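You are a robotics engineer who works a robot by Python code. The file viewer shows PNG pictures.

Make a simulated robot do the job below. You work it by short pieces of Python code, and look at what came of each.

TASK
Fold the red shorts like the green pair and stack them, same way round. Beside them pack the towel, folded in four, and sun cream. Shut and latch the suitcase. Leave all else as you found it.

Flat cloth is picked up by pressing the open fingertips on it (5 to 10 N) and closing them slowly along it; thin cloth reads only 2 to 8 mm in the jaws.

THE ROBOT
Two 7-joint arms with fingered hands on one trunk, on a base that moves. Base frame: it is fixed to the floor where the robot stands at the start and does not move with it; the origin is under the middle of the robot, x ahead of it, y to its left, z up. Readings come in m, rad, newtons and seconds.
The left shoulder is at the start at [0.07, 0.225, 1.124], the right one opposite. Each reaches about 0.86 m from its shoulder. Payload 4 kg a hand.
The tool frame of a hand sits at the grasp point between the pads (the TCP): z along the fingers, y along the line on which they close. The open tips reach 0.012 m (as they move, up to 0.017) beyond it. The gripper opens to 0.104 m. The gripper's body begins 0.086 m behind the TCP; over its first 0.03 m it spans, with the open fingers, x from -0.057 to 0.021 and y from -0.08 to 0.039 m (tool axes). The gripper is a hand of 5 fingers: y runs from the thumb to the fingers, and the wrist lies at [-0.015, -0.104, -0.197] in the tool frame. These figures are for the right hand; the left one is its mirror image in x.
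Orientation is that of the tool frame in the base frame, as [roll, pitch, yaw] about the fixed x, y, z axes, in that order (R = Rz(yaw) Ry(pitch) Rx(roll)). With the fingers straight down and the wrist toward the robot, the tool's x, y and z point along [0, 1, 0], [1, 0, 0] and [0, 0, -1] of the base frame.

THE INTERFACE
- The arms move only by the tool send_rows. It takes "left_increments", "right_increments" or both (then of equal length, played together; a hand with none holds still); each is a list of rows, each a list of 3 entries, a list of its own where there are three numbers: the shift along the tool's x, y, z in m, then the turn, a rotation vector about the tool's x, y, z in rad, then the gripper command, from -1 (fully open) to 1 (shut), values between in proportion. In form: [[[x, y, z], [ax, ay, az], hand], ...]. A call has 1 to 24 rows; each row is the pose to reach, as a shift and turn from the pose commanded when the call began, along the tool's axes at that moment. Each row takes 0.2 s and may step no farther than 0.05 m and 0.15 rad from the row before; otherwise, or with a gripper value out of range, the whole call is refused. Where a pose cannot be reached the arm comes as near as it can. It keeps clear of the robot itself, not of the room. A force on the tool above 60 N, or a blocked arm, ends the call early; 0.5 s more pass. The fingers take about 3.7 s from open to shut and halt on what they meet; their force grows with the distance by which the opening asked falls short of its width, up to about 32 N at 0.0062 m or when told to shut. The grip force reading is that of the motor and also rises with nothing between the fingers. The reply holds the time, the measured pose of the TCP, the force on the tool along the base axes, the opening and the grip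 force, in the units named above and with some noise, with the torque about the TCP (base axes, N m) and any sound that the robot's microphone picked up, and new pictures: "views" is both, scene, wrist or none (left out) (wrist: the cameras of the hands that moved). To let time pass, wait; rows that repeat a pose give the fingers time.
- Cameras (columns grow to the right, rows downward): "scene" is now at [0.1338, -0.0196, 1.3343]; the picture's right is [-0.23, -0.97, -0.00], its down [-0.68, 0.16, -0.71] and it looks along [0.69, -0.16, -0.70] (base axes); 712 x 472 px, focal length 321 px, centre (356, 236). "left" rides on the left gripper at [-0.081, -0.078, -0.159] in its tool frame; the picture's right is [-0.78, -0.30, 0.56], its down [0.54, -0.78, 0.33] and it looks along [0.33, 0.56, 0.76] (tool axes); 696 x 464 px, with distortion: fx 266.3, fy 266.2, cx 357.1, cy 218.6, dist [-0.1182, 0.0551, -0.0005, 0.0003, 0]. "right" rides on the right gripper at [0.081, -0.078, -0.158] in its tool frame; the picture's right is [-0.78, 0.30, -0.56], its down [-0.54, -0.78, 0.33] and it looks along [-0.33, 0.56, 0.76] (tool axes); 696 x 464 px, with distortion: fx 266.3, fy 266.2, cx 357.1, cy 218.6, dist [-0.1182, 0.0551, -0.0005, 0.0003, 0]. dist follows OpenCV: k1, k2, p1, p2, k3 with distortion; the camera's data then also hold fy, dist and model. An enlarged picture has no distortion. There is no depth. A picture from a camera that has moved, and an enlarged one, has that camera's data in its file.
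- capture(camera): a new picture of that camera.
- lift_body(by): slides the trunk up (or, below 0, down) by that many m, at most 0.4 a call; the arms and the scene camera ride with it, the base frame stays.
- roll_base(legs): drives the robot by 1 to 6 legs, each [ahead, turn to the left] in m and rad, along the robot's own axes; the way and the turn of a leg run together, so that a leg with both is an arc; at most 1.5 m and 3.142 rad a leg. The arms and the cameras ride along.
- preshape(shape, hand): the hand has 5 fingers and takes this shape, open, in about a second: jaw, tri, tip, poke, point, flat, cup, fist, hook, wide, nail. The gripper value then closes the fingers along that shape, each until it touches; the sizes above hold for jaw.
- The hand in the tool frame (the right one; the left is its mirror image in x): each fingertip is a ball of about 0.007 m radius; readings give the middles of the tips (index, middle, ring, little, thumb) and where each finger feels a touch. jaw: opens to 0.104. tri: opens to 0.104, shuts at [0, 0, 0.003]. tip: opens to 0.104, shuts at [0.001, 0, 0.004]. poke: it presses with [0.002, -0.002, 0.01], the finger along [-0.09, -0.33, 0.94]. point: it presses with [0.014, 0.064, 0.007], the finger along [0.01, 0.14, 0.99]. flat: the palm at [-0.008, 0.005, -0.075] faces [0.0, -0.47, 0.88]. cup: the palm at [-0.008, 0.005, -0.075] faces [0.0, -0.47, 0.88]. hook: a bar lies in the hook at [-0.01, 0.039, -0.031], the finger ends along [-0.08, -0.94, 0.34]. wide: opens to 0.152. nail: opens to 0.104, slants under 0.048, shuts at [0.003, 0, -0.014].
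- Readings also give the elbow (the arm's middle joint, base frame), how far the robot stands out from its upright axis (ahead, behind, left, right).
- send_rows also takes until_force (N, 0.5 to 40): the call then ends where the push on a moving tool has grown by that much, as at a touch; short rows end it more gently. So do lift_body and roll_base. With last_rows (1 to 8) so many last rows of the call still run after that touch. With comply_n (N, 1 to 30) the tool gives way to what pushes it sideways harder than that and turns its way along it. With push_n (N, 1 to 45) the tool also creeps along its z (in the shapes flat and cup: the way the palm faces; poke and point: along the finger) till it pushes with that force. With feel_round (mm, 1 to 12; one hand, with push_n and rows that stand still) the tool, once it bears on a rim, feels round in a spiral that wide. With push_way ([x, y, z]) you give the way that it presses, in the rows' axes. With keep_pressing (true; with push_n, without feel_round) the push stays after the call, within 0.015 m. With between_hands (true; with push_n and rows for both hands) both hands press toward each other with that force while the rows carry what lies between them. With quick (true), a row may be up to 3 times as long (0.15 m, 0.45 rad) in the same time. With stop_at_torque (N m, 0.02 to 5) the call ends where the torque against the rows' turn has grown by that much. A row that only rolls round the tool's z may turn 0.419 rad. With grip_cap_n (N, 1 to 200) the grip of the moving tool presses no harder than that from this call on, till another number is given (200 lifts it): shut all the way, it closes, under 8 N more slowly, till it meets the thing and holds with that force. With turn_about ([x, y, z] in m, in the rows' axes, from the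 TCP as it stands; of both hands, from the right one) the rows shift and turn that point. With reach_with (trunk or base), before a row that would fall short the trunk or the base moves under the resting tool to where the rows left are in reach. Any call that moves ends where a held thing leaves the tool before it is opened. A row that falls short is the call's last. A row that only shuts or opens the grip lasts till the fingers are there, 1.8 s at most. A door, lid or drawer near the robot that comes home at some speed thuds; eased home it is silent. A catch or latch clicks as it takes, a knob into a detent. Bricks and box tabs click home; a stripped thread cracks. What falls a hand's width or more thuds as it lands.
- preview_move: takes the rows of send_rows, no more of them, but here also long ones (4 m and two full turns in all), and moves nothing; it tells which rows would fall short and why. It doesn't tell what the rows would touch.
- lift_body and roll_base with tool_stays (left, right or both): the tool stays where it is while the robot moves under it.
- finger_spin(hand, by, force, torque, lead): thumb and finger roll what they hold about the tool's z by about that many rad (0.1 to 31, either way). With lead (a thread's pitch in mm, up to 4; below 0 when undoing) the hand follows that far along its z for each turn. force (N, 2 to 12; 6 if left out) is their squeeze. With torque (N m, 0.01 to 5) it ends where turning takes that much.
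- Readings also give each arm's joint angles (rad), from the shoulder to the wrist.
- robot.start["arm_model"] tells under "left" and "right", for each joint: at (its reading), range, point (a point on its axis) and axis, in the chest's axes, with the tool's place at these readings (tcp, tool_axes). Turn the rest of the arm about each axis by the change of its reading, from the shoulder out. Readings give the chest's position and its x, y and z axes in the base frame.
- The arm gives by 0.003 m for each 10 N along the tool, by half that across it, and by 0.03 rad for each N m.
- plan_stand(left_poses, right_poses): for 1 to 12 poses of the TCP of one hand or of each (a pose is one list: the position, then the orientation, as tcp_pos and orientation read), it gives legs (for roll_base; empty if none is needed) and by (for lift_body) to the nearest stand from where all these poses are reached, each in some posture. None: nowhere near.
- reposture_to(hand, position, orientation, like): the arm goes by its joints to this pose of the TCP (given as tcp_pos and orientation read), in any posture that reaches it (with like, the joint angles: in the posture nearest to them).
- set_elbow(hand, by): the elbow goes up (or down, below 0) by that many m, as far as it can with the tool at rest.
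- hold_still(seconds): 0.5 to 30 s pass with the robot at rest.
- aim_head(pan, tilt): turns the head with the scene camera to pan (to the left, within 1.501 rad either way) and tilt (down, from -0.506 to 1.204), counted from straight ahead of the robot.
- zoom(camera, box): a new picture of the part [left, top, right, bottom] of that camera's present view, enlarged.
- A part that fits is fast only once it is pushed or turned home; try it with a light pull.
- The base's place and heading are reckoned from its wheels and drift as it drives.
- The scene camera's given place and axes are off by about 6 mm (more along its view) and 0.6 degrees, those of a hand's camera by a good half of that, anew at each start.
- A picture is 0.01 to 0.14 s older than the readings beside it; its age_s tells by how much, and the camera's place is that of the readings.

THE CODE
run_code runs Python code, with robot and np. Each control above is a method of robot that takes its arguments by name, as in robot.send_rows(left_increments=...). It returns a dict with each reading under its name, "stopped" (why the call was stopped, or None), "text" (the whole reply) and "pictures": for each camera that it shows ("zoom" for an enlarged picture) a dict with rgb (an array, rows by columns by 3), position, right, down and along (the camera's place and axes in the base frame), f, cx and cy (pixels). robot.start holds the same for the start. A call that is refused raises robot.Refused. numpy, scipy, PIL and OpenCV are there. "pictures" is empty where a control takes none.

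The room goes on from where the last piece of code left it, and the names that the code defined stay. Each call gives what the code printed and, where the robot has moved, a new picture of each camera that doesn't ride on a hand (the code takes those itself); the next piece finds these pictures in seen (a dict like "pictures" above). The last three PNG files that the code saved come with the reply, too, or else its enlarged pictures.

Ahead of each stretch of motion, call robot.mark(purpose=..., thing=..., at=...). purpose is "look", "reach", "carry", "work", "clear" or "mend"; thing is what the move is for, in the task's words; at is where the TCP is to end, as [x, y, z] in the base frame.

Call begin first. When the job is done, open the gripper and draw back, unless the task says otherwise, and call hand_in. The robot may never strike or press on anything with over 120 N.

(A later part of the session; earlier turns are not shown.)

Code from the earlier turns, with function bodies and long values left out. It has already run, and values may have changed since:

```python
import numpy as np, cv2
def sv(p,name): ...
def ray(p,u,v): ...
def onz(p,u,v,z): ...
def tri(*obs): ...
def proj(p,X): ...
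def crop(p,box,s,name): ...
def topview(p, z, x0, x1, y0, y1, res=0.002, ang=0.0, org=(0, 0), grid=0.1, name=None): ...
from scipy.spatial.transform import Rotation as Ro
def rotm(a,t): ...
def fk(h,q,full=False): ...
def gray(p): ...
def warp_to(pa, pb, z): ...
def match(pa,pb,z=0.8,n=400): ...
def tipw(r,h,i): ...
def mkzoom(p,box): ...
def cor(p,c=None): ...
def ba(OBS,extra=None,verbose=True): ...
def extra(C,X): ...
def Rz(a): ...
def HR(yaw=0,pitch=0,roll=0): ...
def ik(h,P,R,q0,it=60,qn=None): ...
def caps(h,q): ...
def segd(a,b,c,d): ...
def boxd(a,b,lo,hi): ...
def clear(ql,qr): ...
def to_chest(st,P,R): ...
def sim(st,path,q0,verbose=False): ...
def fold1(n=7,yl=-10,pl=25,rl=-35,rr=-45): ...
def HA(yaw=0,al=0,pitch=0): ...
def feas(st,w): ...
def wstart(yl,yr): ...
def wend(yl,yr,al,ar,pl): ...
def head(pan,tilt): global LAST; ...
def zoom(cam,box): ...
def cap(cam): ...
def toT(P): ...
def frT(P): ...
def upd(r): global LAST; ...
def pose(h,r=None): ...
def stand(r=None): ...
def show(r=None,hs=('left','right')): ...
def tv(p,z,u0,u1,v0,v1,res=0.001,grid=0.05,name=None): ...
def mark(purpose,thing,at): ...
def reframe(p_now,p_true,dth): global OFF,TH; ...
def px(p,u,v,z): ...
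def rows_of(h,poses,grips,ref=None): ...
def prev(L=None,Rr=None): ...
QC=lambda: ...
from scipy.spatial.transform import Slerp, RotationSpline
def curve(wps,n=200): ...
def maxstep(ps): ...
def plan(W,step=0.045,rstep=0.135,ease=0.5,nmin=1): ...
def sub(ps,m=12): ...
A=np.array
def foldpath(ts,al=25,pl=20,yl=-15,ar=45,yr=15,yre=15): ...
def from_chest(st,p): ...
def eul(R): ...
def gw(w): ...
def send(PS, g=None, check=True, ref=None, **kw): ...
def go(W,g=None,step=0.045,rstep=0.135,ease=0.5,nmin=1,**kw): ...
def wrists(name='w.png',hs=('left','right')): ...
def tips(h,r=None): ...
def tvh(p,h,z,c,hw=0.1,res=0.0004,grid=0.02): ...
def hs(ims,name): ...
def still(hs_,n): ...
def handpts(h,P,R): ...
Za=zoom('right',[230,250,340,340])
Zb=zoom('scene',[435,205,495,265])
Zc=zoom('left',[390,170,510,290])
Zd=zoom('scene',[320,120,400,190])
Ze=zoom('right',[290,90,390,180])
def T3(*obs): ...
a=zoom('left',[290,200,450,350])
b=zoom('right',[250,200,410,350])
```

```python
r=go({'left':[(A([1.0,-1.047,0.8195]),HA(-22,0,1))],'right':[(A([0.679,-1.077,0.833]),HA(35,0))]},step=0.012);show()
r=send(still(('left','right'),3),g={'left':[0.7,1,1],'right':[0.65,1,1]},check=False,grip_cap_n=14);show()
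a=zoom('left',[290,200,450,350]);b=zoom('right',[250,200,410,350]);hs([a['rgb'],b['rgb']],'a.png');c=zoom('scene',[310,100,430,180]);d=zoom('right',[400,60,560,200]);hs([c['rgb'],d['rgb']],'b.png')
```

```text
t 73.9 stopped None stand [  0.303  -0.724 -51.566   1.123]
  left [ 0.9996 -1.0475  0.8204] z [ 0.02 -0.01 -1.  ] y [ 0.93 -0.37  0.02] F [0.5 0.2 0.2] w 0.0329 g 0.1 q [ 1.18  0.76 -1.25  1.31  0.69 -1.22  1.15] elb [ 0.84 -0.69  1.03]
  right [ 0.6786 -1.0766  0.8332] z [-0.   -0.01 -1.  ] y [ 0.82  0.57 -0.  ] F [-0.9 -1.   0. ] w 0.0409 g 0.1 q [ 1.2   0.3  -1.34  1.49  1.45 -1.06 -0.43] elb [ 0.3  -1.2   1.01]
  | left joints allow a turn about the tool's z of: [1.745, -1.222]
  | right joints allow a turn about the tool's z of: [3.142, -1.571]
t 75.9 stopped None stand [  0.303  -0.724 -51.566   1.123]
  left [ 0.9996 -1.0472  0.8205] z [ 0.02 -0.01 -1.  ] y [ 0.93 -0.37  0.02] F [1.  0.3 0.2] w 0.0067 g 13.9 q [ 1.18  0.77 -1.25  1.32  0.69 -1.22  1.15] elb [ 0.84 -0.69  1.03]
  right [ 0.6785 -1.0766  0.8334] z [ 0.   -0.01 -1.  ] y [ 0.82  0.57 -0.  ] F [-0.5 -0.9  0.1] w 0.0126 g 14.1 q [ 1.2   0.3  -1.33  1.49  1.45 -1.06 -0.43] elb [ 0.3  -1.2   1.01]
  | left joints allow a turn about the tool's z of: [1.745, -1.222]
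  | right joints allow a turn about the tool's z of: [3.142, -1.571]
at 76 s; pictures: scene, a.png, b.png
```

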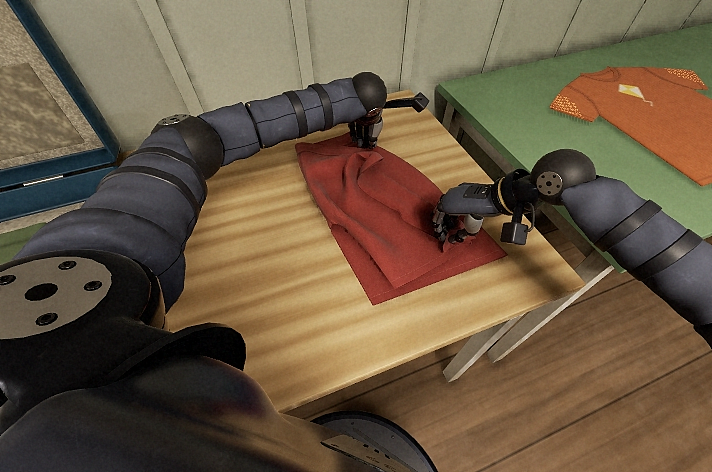

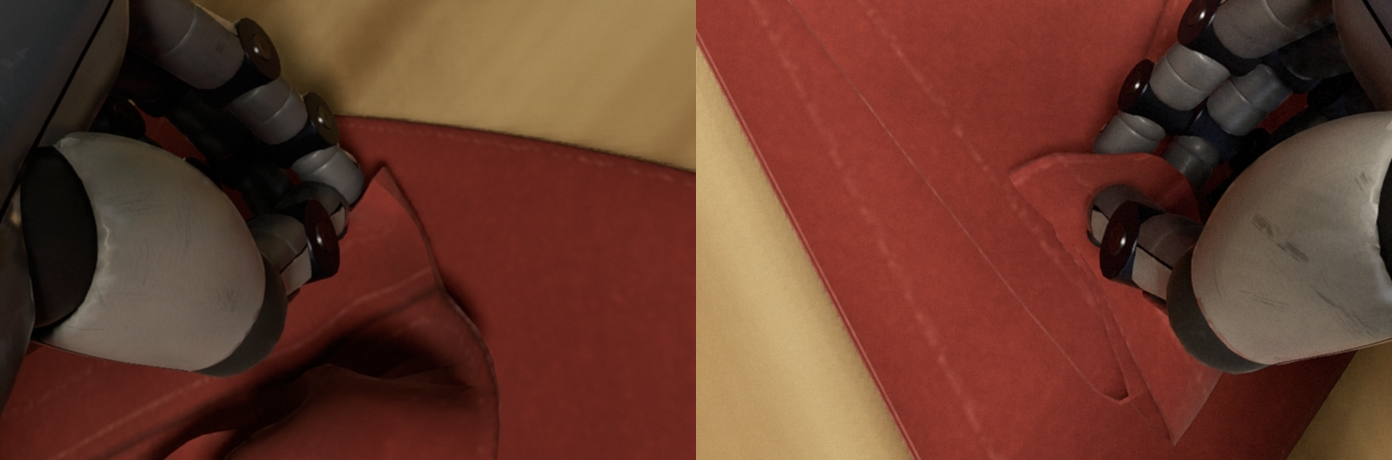

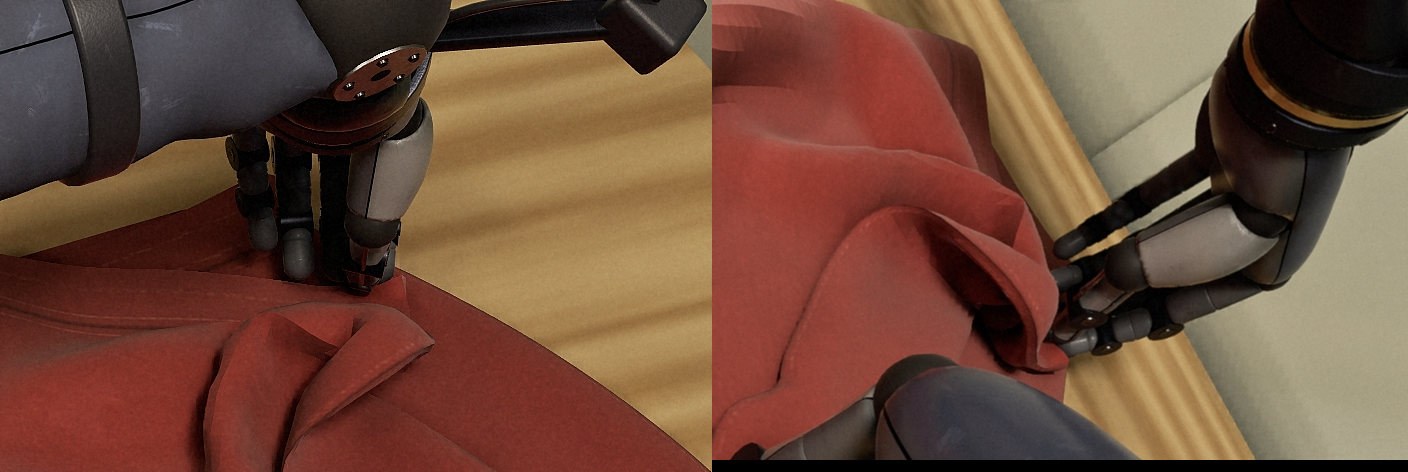

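```python
r=go({'left':[(A([1.01,-1.035,0.87]),HA(-20,0,3))],'right':[(A([0.668,-1.075,0.89]),HA(30,0))]},step=0.015);show()
a=zoom('left',[290,200,450,350]);b=zoom('right',[250,200,410,350]);hs([a['rgb'],b['rgb']],'a.png');c=zoom('scene',[280,90,520,310]);sv(c,'b.png')
```

```text
STOPPED stopped in row 4 (left hand): the held thing left the tool; the commanded pose is now the measured one
t 76.9 stopped stopped in row 4 (left hand): the held thing left the tool; the commanded pose is now the measured one stand [  0.303  -0.724 -51.566   1.123]
  left [ 1.0063 -1.0386  0.8544] z [ 0.03 -0.01 -1.  ] y [ 0.93 -0.35  0.04] F [ 0.5  0.  -1. ] w 0.0 g 13.9 q [ 1.21  0.8  -1.23  1.36  0.7  -1.28  1.14] elb [ 0.84 -0.68  1.04]
  right [ 0.6711 -1.0761  0.8727] z [ 0.  0. -1.] y [0.85 0.53 0.  ] F [ 0.4 -0.8 -1.3] w 0.0076 g 14.0 q [ 1.25  0.33 -1.3   1.58  1.44 -1.1  -0.3 ] elb [ 0.29 -1.21  1.03]
  | left joints allow a turn about the tool's z of: [1.745, -1.396]
  | right joints allow a turn about the tool's z of: [3.316, -1.92]
  | stopped in row 4 (left hand): the held thing left the tool; the commanded pose is now the measured one
at 77 s; pictures: scene, a.png, b.png
```

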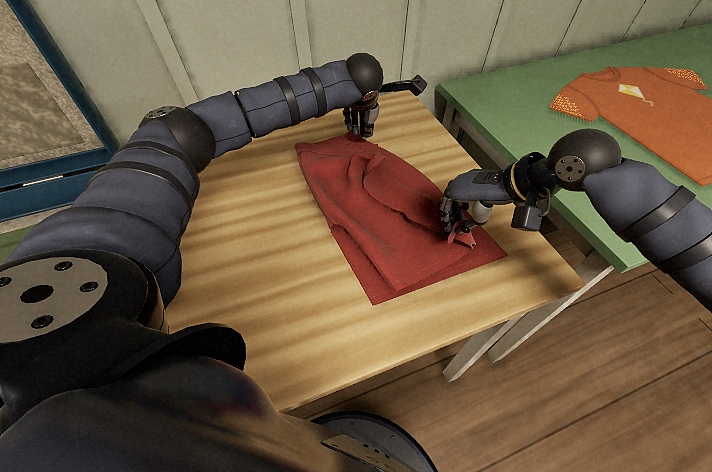

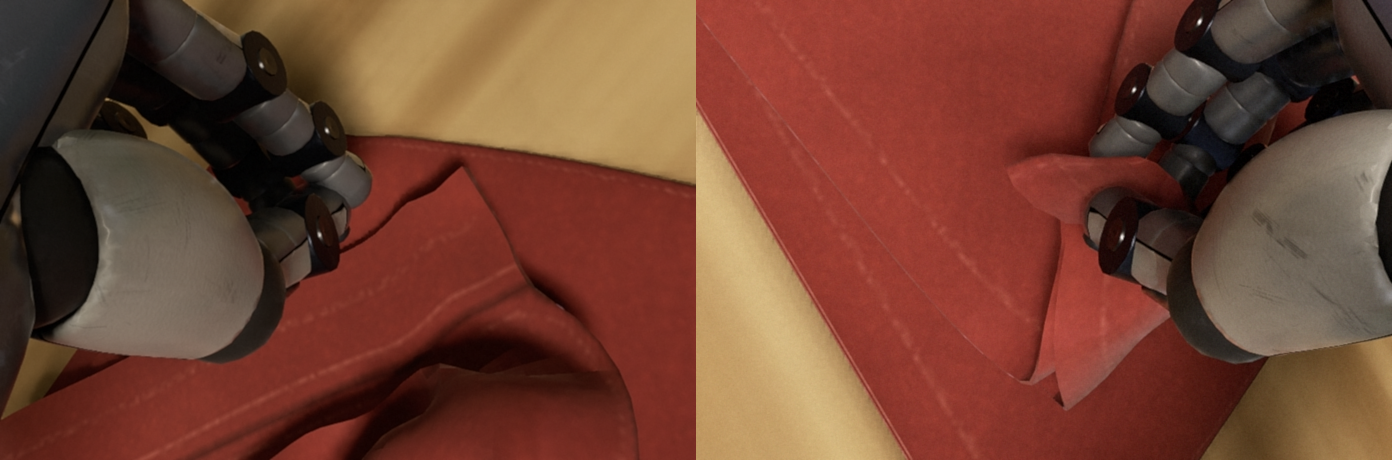

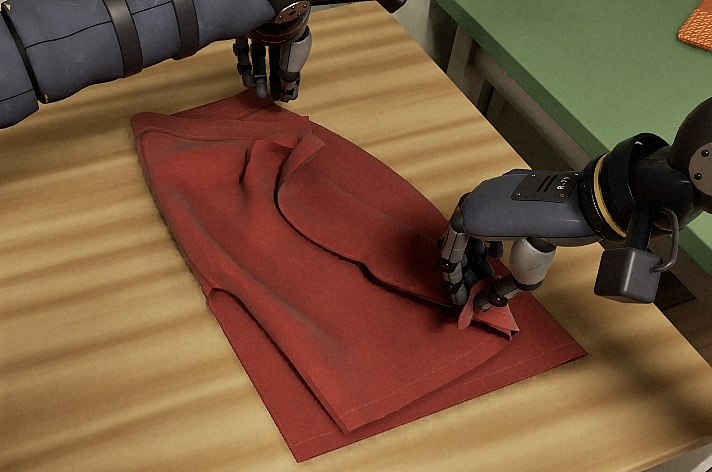

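```python
Zc=zoom('left',[340,230,500,390]);Zd=zoom('scene',[335,120,410,195]);Ze=zoom('right',[420,80,560,210])
hs([Zc['rgb'],Zd['rgb']],'a.png');hs([Ze['rgb'],tv(Zc,0.83,0.88,1.06,-1.10,-0.94,res=0.0004,grid=0.02)],'b.png')
```

```text
at 77 s; pictures: a.png, b.png
```

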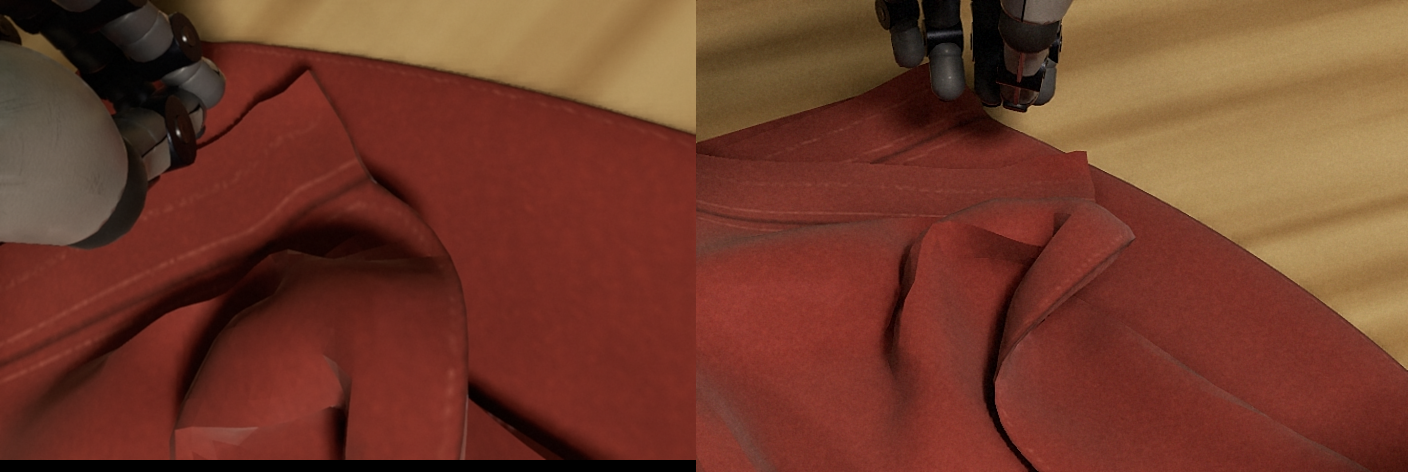

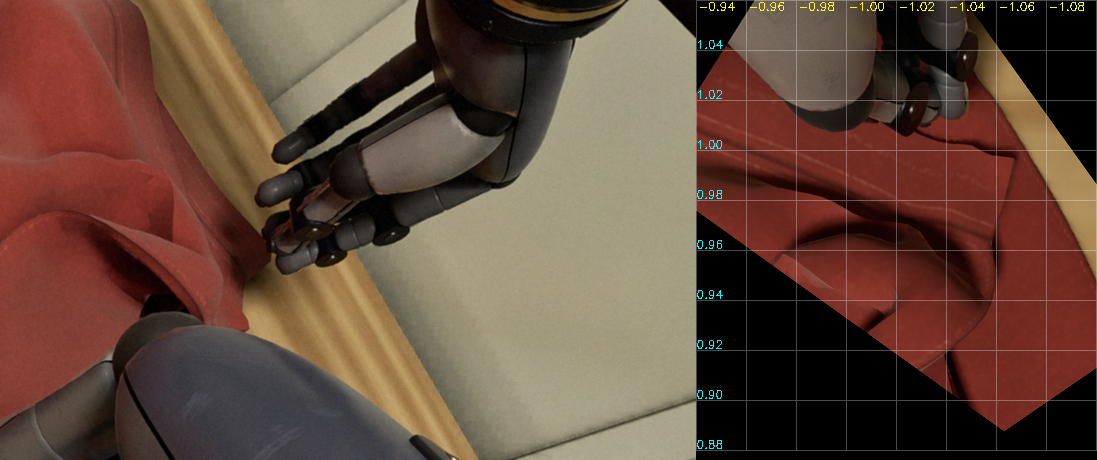

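```python
print(T3((Zc,447,265),(Zd,439,238)),T3((Zc,350,258),(Zd,394,203),(Ze,165,175)),T3((Zc,308,68),(Zd,390,152),(Ze,247,329)),T3((Zc,374,180),(Zd,398,200)))
mark('mend','red shorts',[0.953,-1.045,0.826])
r=go({'left':[(A([0.975,-1.042,0.868]),HA(-15,0,1)),(A([0.955,-1.044,0.864]),HA(-12,0,1))]},g={'left':gw(0.045)},step=0.015)
if r['left_gripper_width']<0.04: r=send(still(('left',),1),check=False)
show()
a=zoom('left',[290,200,450,350]);hs([a['rgb'],tvh(a,'left',0.835,(0.96,-1.04),hw=0.07,res=0.0003)],'a.png')
```

```text
(array([ 0.9377, -1.0564,  0.8306]), array([0.0004, 0.0004])) (array([ 0.9387, -1.0233,  0.8538]), array([0.0242, 0.0135, 0.0351])) (array([ 1.0037, -1.0658,  0.8184]), array([0.0007, 0.0005, 0.0002])) (array([ 0.9667, -1.0553,  0.8248]), array([0.0026, 0.0026]))
t 78.6 stopped None stand [  0.303  -0.724 -51.566   1.123]
  left [ 0.9548 -1.0442  0.8634] z [ 0.02 -0.01 -1.  ] y [ 0.98 -0.2   0.02] F [1.  0.3 0. ] w 0.0442 g 0.0 q [ 1.21  0.75 -1.22  1.5   0.65 -1.51  1.38] elb [ 0.84 -0.7   1.04]
  right [ 0.6712 -1.0762  0.8725] z [ 0.  0. -1.] y [0.85 0.53 0.  ] F [-1.1 -0.7 -1.2] w 0.0055 g 14.2 q [ 1.25  0.33 -1.3   1.58  1.45 -1.1  -0.3 ] elb [ 0.29 -1.21  1.03]
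  | left joints allow a turn about the tool's z of: [2.269, -1.571]
at 79 s; pictures: scene, a.png
```

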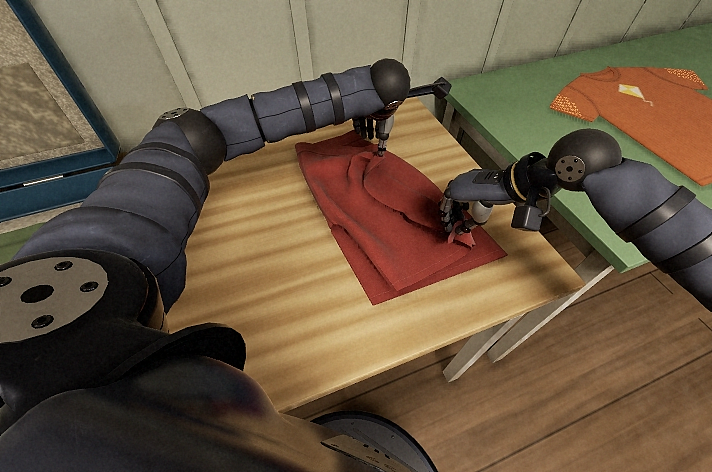

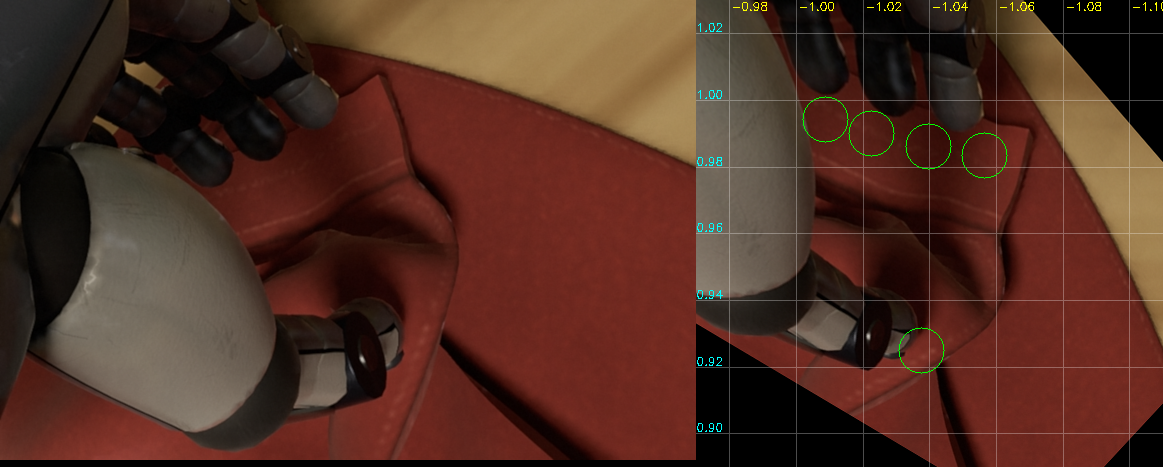

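```python
r=go({'left':[(A([0.943,-1.046,0.85]),HA(-12,0,1)),(A([0.941,-1.046,0.823]),HA(-12,0,1))]},step=0.012)
r=send(still(('left',),3),g={'left':[0.6,1,1]},check=False,grip_cap_n=16);show()
a=zoom('left',[290,200,450,350]);c=zoom('scene',[320,110,430,190]);hs([a['rgb'],c['rgb']],'a.png')
```

```text
t 81.4 stopped None stand [  0.303  -0.724 -51.566   1.123]
  left [ 0.9415 -1.0458  0.8239] z [ 0.01  0.   -1.  ] y [ 0.98 -0.21  0.01] F [-0.1  1.5 -0.2] w 0.0143 g 15.6 q [ 1.14  0.73 -1.24  1.49  0.6  -1.48  1.42] elb [ 0.83 -0.7   1.02]
  right [ 0.6712 -1.0762  0.8724] z [ 0.  0. -1.] y [0.85 0.53 0.  ] F [-1.1 -0.6 -1.2] w 0.0055 g 14.1 q [ 1.25  0.33 -1.3   1.58  1.45 -1.1  -0.3 ] elb [ 0.29 -1.21  1.03]
  | left joints allow a turn about the tool's z of: [2.269, -1.571]
at 82 s; pictures: scene, a.png
```

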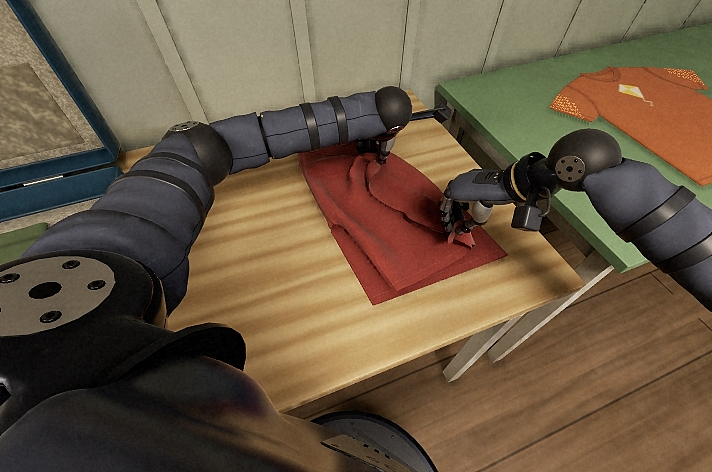

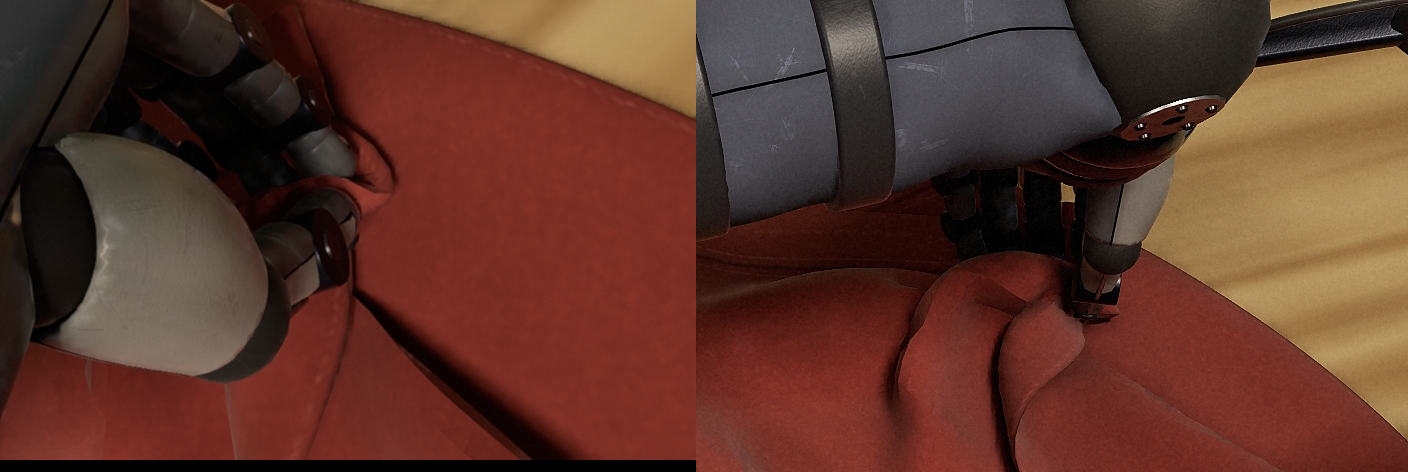

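```python
mark('mend','red shorts',[0.668,-0.99,1.0])
r=go({'left':[(A([0.96,-1.025,0.88]),HA(-12,0,2)),(A([0.98,-0.965,0.94]),HA(-12,5,4))],'right':[(A([0.668,-1.06,0.93]),HA(25,3)),(A([0.668,-0.99,1.0]),HA(18,10))]},step=0.02);show()
L13,R13=wrists();c=zoom('scene',[270,70,530,320]);sv(c,'b.png')
```

```text
t 84.1 stopped None stand [  0.303  -0.724 -51.566   1.123]
  left [ 0.9796 -0.964   0.9397] z [ 0.07  0.07 -1.  ] y [ 0.98 -0.21  0.05] F [-1.   0.1 -1.3] w 0.0055 g 16.2 q [ 1.3   0.95 -1.16  1.68  0.73 -1.66  1.24] elb [ 0.85 -0.64  1.08]
  right [ 0.6684 -0.99    0.9996] z [-0.    0.17 -0.99] y [0.95 0.31 0.05] F [-1.  -1.7 -0.6] w 0.0053 g 14.1 q [ 1.42  0.26 -1.2   1.78  1.44 -1.21  0.32] elb [ 0.32 -1.21  1.08]
  | left joints allow a turn about the tool's z of: [2.618, -1.92]
  | right joints allow a turn about the tool's z of: [2.618, -2.269]
at 85 s; pictures: scene, w.png, b.png
```

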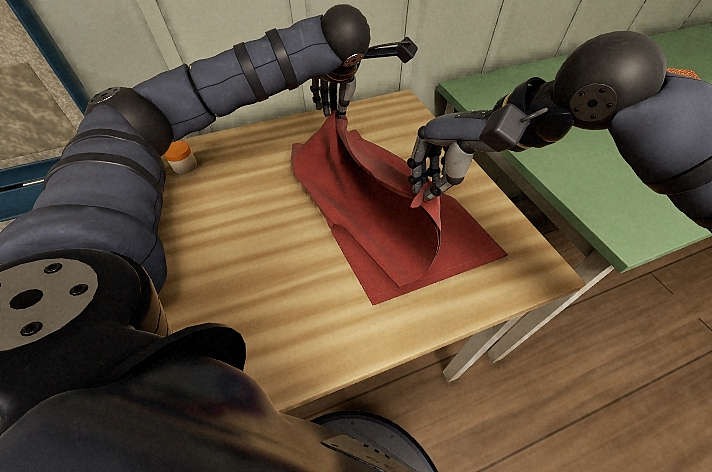

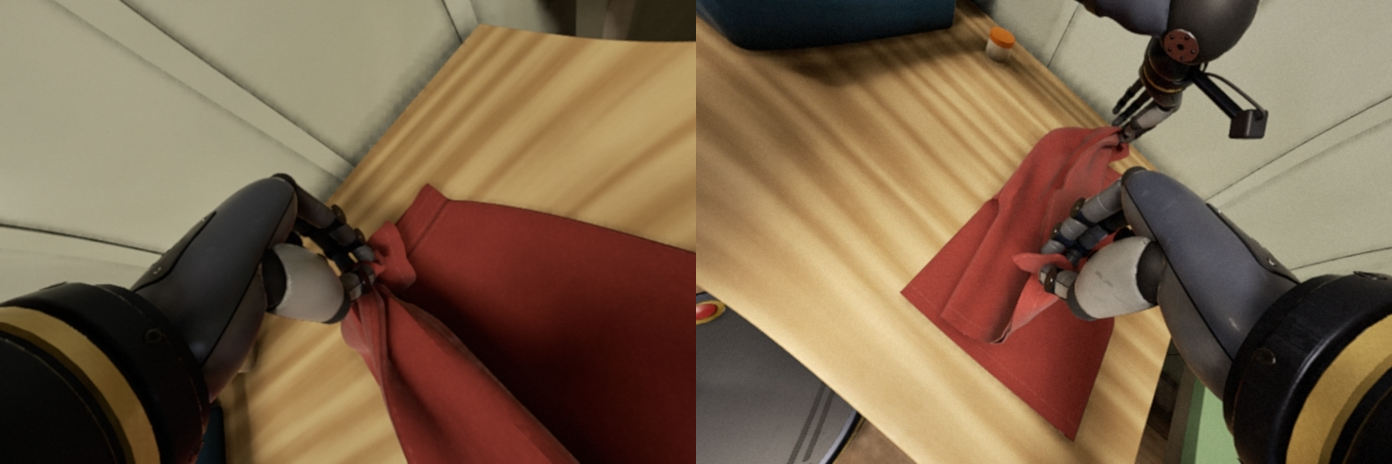

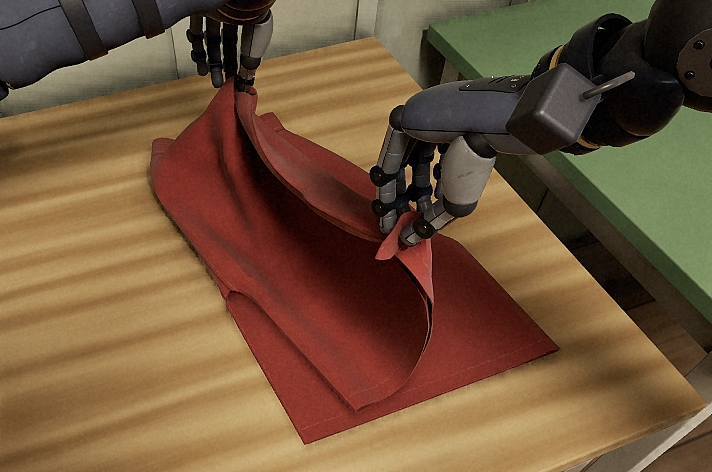

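```python
r=go({'left':[(A([0.995,-0.885,0.985]),HA(-12,10,8))],'right':[(A([0.665,-0.935,1.055]),HA(14,14)),(A([0.662,-0.89,1.082]),HA(12,16))]},step=0.02);show()
L13,R13=wrists();c=zoom('scene',[240,40,530,320]);sv(c,'b.png')
```

```text
t 87.1 stopped None stand [  0.303  -0.724 -51.566   1.123]
  left [ 0.9948 -0.8856  0.9846] z [ 0.14  0.14 -0.98] y [ 0.97 -0.23  0.1 ] F [-3.7  0.1 -0.5] w 0.0053 g 16.5 q [ 1.35  1.16 -1.15  1.83  0.77 -1.7   1.13] elb [ 0.85 -0.57  1.1 ]
  right [ 0.6622 -0.8896  1.0825] z [ 0.01  0.28 -0.96] y [0.98 0.2  0.07] F [ 1.1 -1.8 -2. ] w 0.0053 g 14.3 q [ 1.57  0.08 -1.13  1.84  1.44 -1.28  0.74] elb [ 0.37 -1.18  1.13]
  | left joints allow a turn about the tool's z of: [2.793, -2.269]
  | right joints allow a turn about the tool's z of: [1.92, -2.269]
at 88 s; pictures: scene, w.png, b.png
```

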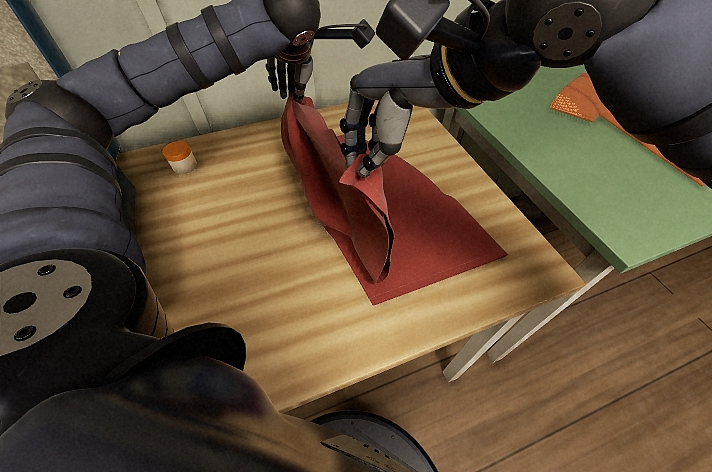

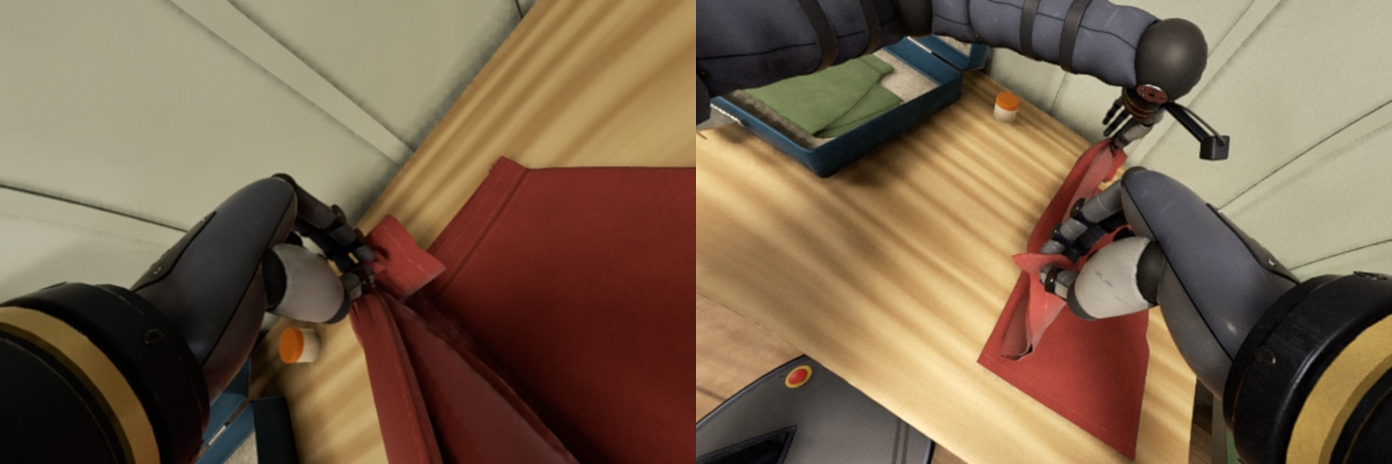

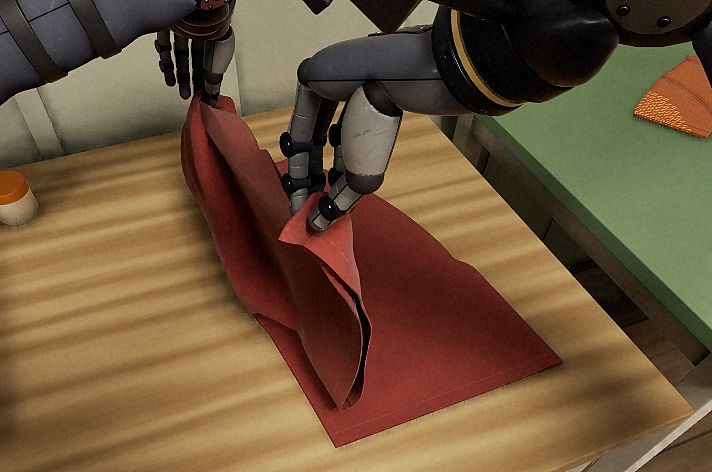

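```python
a=zoom('left',[320,200,560,464]);b=zoom('right',[300,100,470,290]);c=zoom('scene',[265,85,405,300]);hs([a['rgb'],b['rgb']],'a.png');sv(c,'b.png')
S13=cap('scene');print(T3((S13,378,283),(R13,1018-696,358)))
```

```text
(array([ 0.6572, -0.9354,  0.7901]), array([0.013, 0.013]))
at 88 s; pictures: a.png, b.png
```

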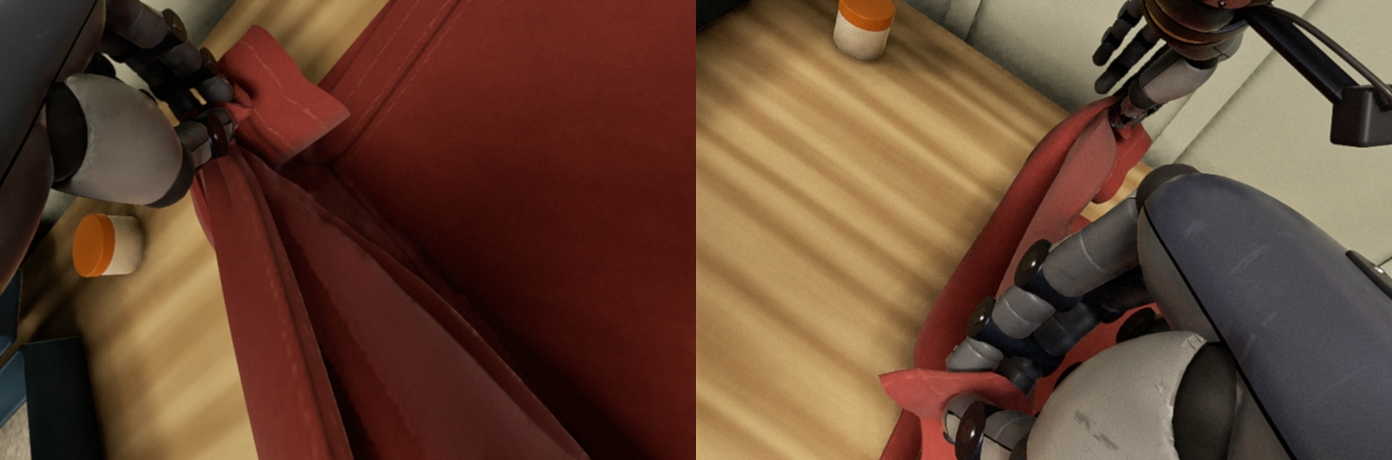

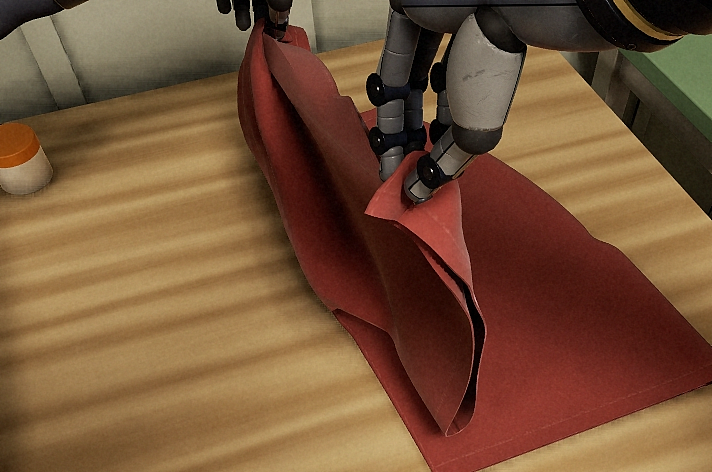

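```python
mark('mend','red shorts',[0.652,-1.15,0.88])
def arc(c,rad,deg,u): a=np.radians(deg);return A([u,c-rad*np.sin(a),0.81+rad*np.cos(a)])
Lw=[(arc(-0.865,0.165,10,0.988),HA(-12,10,8)),(arc(-0.865,0.168,35,0.988),HA(-12,10,8)),(arc(-0.865,0.178,55,0.99),HA(-12,8,6)),(arc(-0.865,0.19,72,0.99),HA(-12,5,5))]
Rw=[(arc(-0.885,0.25,3,0.655),HA(14,18)),(arc(-0.885,0.25,30,0.653),HA(14,36)),(arc(-0.885,0.258,54,0.652),HA(12,54)),(arc(-0.885,0.27,73,0.652),HA(10,68))]
print(handpts('right',*Rw[-1]))
cl=curve([pose('left')]+Lw);cr=curve([pose('right')]+Rw)
from scipy.interpolate import PchipInterpolator as PC
def synced(W,n):
    out={}
    for h,w in W.items():
        w=[pose(h)]+list(w);t=np.asarray(TT,float);f=PC(t,A([x[0] for x in w]));sl=Slerp(t,Ro.from_matrix(A([x[1] for x in w])))
        x=np.linspace(0,1,n+1)[1:];s=np.clip((0.6*x+0.4*(3*x*x-2*x**3))*t[-1],0,t[-1])
        out[h]=[(f(k),sl(k).as_matrix()) for k in s]
    return out
TT=[0,0.35,1.35,2.3,3.1]
r=send(synced({'left':Lw,'right':Rw},18));show()
L13,R13=wrists();S13=cap('scene');c=zoom('scene',[270,90,530,320]);hs([c['rgb'],tv(S13,0.81,0.55,1.2,-1.25,-0.75)],'b.png')
```

```text
{'cam': 0.984, 'little': 0.847, 'side': 0.863, 'index': 0.909, 'thumb': 0.871, 'wrist': 0.882}
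t 92.0 stopped None stand [  0.303  -0.724 -51.566   1.123]
  left [ 0.989  -1.0459  0.8678] z [ 0.09  0.08 -0.99] y [ 0.97 -0.22  0.07] F [-3.8 -0.6 -0.3] w 0.0053 g 16.2 q [ 1.25  0.7  -1.24  1.36  0.59 -1.51  1.26] elb [ 0.83 -0.72  1.04]
  right [ 0.6502 -1.144   0.8895] z [ 0.01  0.93 -0.37] y [0.98 0.06 0.16] F [ 3.8  1.7 -0.5] w 0.0053 g 14.4 q [ 0.95  0.25 -0.8   0.88  2.13 -1.43 -0.34] elb [ 0.28 -1.17  0.95]
  | left joints allow a turn about the tool's z of: [2.094, -1.222]
  | right joints allow a turn about the tool's z of: [2.094, -0.349]
at 92 s; pictures: scene, w.png, b.png
```

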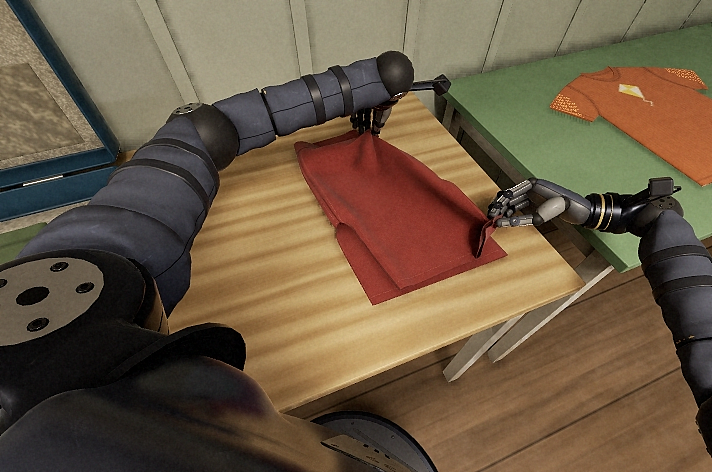

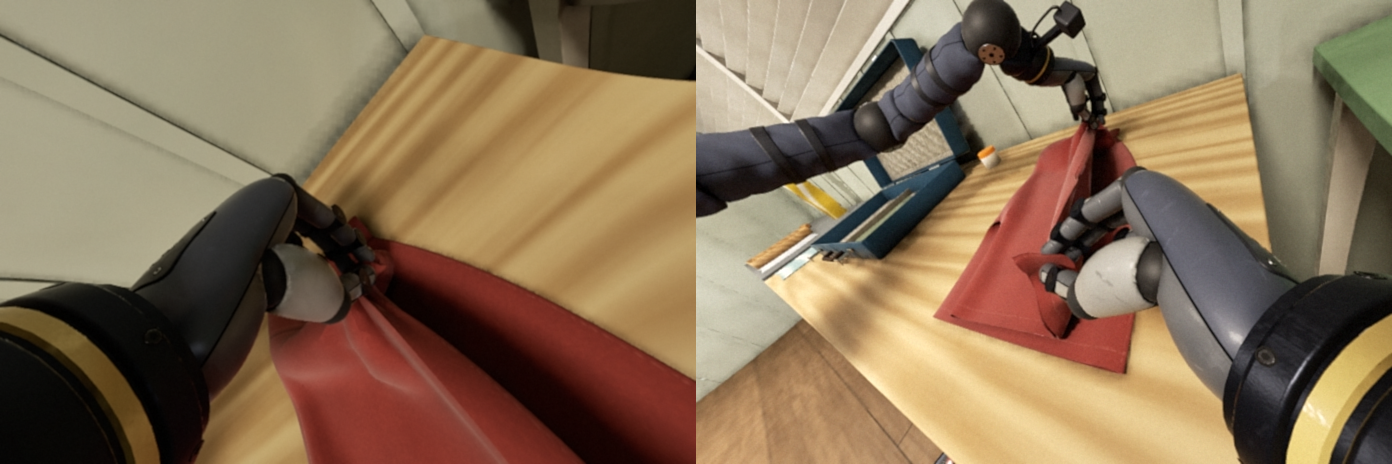

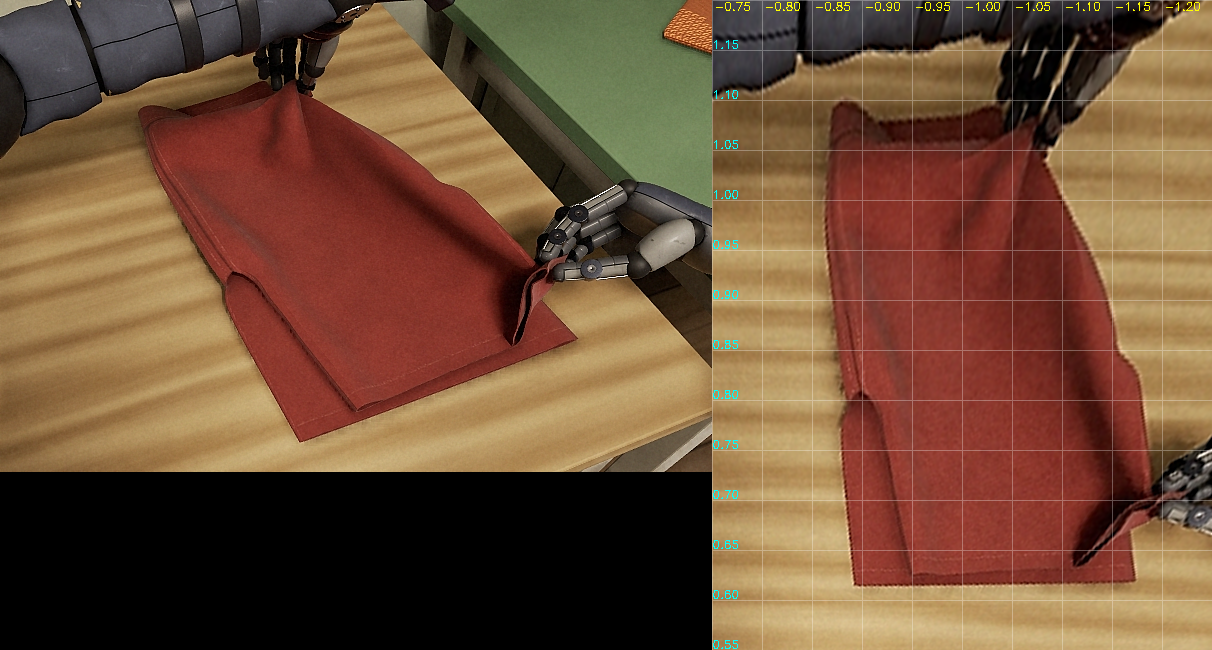

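```python
mark('mend','red shorts',[0.66,-0.825,1.088])
Lw=[(A([0.985,-0.97,0.925]),HA(-12,8,6)),(A([0.987,-0.885,0.995]),HA(-12,10,8)),(A([0.987,-0.825,1.008]),HA(-12,10,8))]
Rw=[(A([0.655,-1.035,0.98]),HA(12,48)),(A([0.658,-0.91,1.07]),HA(14,28)),(A([0.66,-0.825,1.088]),HA(14,18))]
TT=[0,1.2,2.4,3.1]
r=send(synced({'left':Lw,'right':Rw},16));show()
L13,R13=wrists();S13=cap('scene');c=zoom('scene',[230,60,530,320]);hs([c['rgb'],tv(S13,0.806,0.55,1.2,-1.25,-0.7)],'b.png')
```

```text
t 96.3 stopped None stand [  0.303  -0.724 -51.566   1.123]
  left [ 0.989  -0.8232  1.0069] z [ 0.13  0.14 -0.98] y [ 0.97 -0.22  0.1 ] F [-0.3  1.  -1.5] w 0.0053 g 16.1 q [ 1.33  1.34 -1.07  1.96  0.86 -1.7   1.08] elb [ 0.83 -0.52  1.11]
  right [ 0.6599 -0.8235  1.0871] z [-0.01  0.31 -0.95] y [0.97 0.23 0.07] F [-0.6 -0.8 -0.5] w 0.0051 g 14.4 q [ 1.63 -0.03 -1.18  1.85  1.43 -1.23  0.88] elb [ 0.4  -1.16  1.15]
  | left joints allow a turn about the tool's z of: [3.316, -0.524]
  | right joints allow a turn about the tool's z of: [1.396, -1.571]
at 97 s; pictures: scene, w.png, b.png
```

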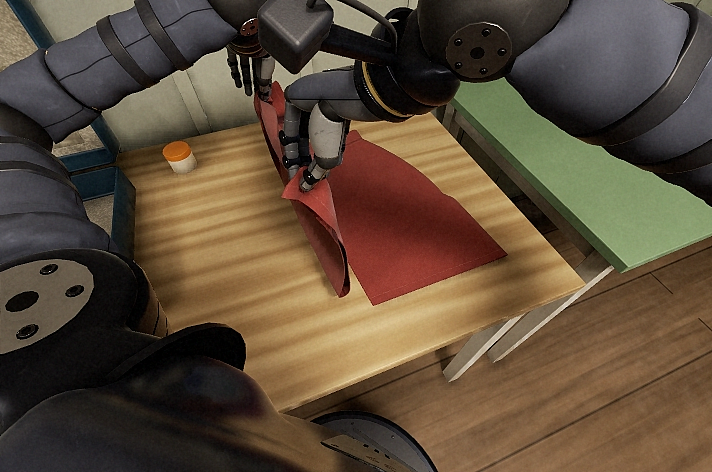

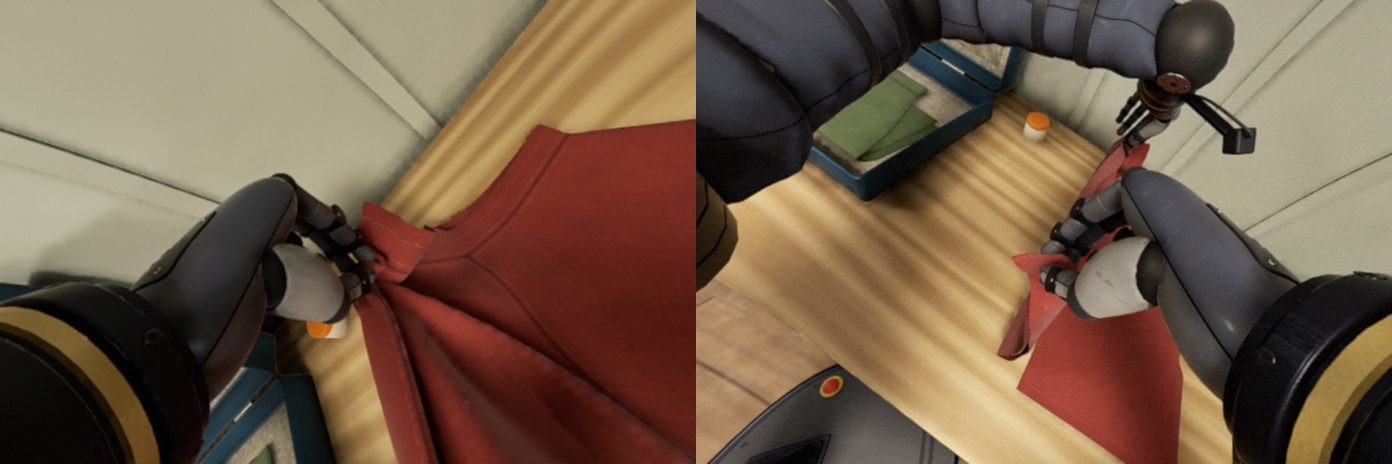

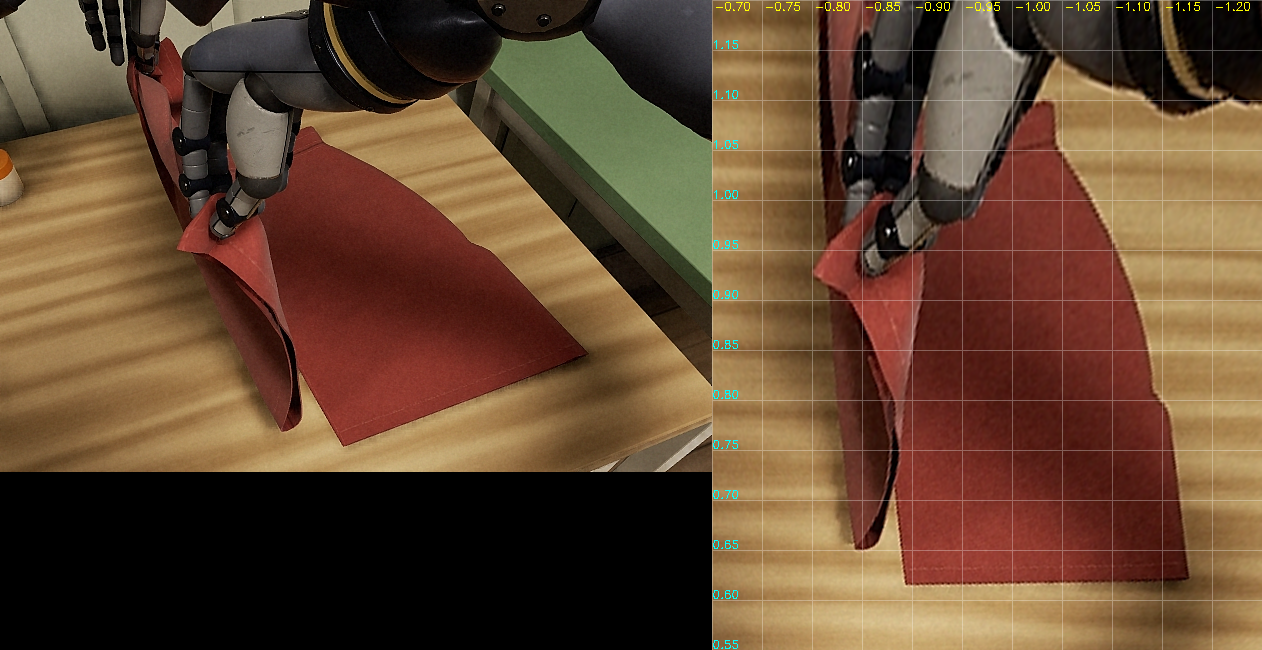

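```python
mark('mend','red shorts',[0.655,-1.11,0.858])
Lw=[(A([0.987,-0.85,0.985]),HA(-12,10,8)),(A([0.987,-0.90,0.96]),HA(-12,10,8)),(A([0.987,-0.975,0.893]),HA(-12,8,6)),(A([0.988,-1.035,0.84]),HA(-12,5,5))]
Rw=[(A([0.657,-0.868,1.078]),HA(14,20)),(A([0.655,-0.935,1.025]),HA(14,30)),(A([0.655,-1.03,0.93]),HA(12,42)),(A([0.655,-1.108,0.856]),HA(10,50))]
print(handpts('right',*Rw[-1]))
TT=[0,0.5,1.3,2.5,3.5]
r=send(synced({'left':Lw,'right':Rw},20));show()
L13,R13=wrists();S13=cap('scene');c=zoom('scene',[270,90,530,320]);hs([c['rgb'],tv(S13,0.81,0.55,1.2,-1.25,-0.75)],'b.png')
```

```text
{'cam': 0.985, 'little': 0.826, 'side': 0.858, 'index': 0.88, 'thumb': 0.841, 'wrist': 0.907}
t 101.7 stopped None stand [  0.303  -0.724 -51.566   1.123]
  left [ 0.9875 -1.0344  0.8411] z [ 0.09  0.07 -0.99] y [ 0.97 -0.22  0.08] F [-1.7  0.4 -0.1] w 0.0053 g 16.0 q [ 1.19  0.73 -1.25  1.4   0.57 -1.46  1.31] elb [ 0.84 -0.7   1.03]
  right [ 0.6537 -1.1074  0.8565] z [-0.    0.77 -0.64] y [0.98 0.11 0.13] F [ 0.4  1.5 -0.6] w 0.0051 g 14.2 q [ 0.95  0.35 -0.98  1.2   1.96 -1.19 -0.3 ] elb [ 0.26 -1.19  0.95]
  | left joints allow a turn about the tool's z of: [2.094, -1.222]
  | right joints allow a turn about the tool's z of: [2.618, -0.873]
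at 102 s; pictures: scene, w.png, b.png
```

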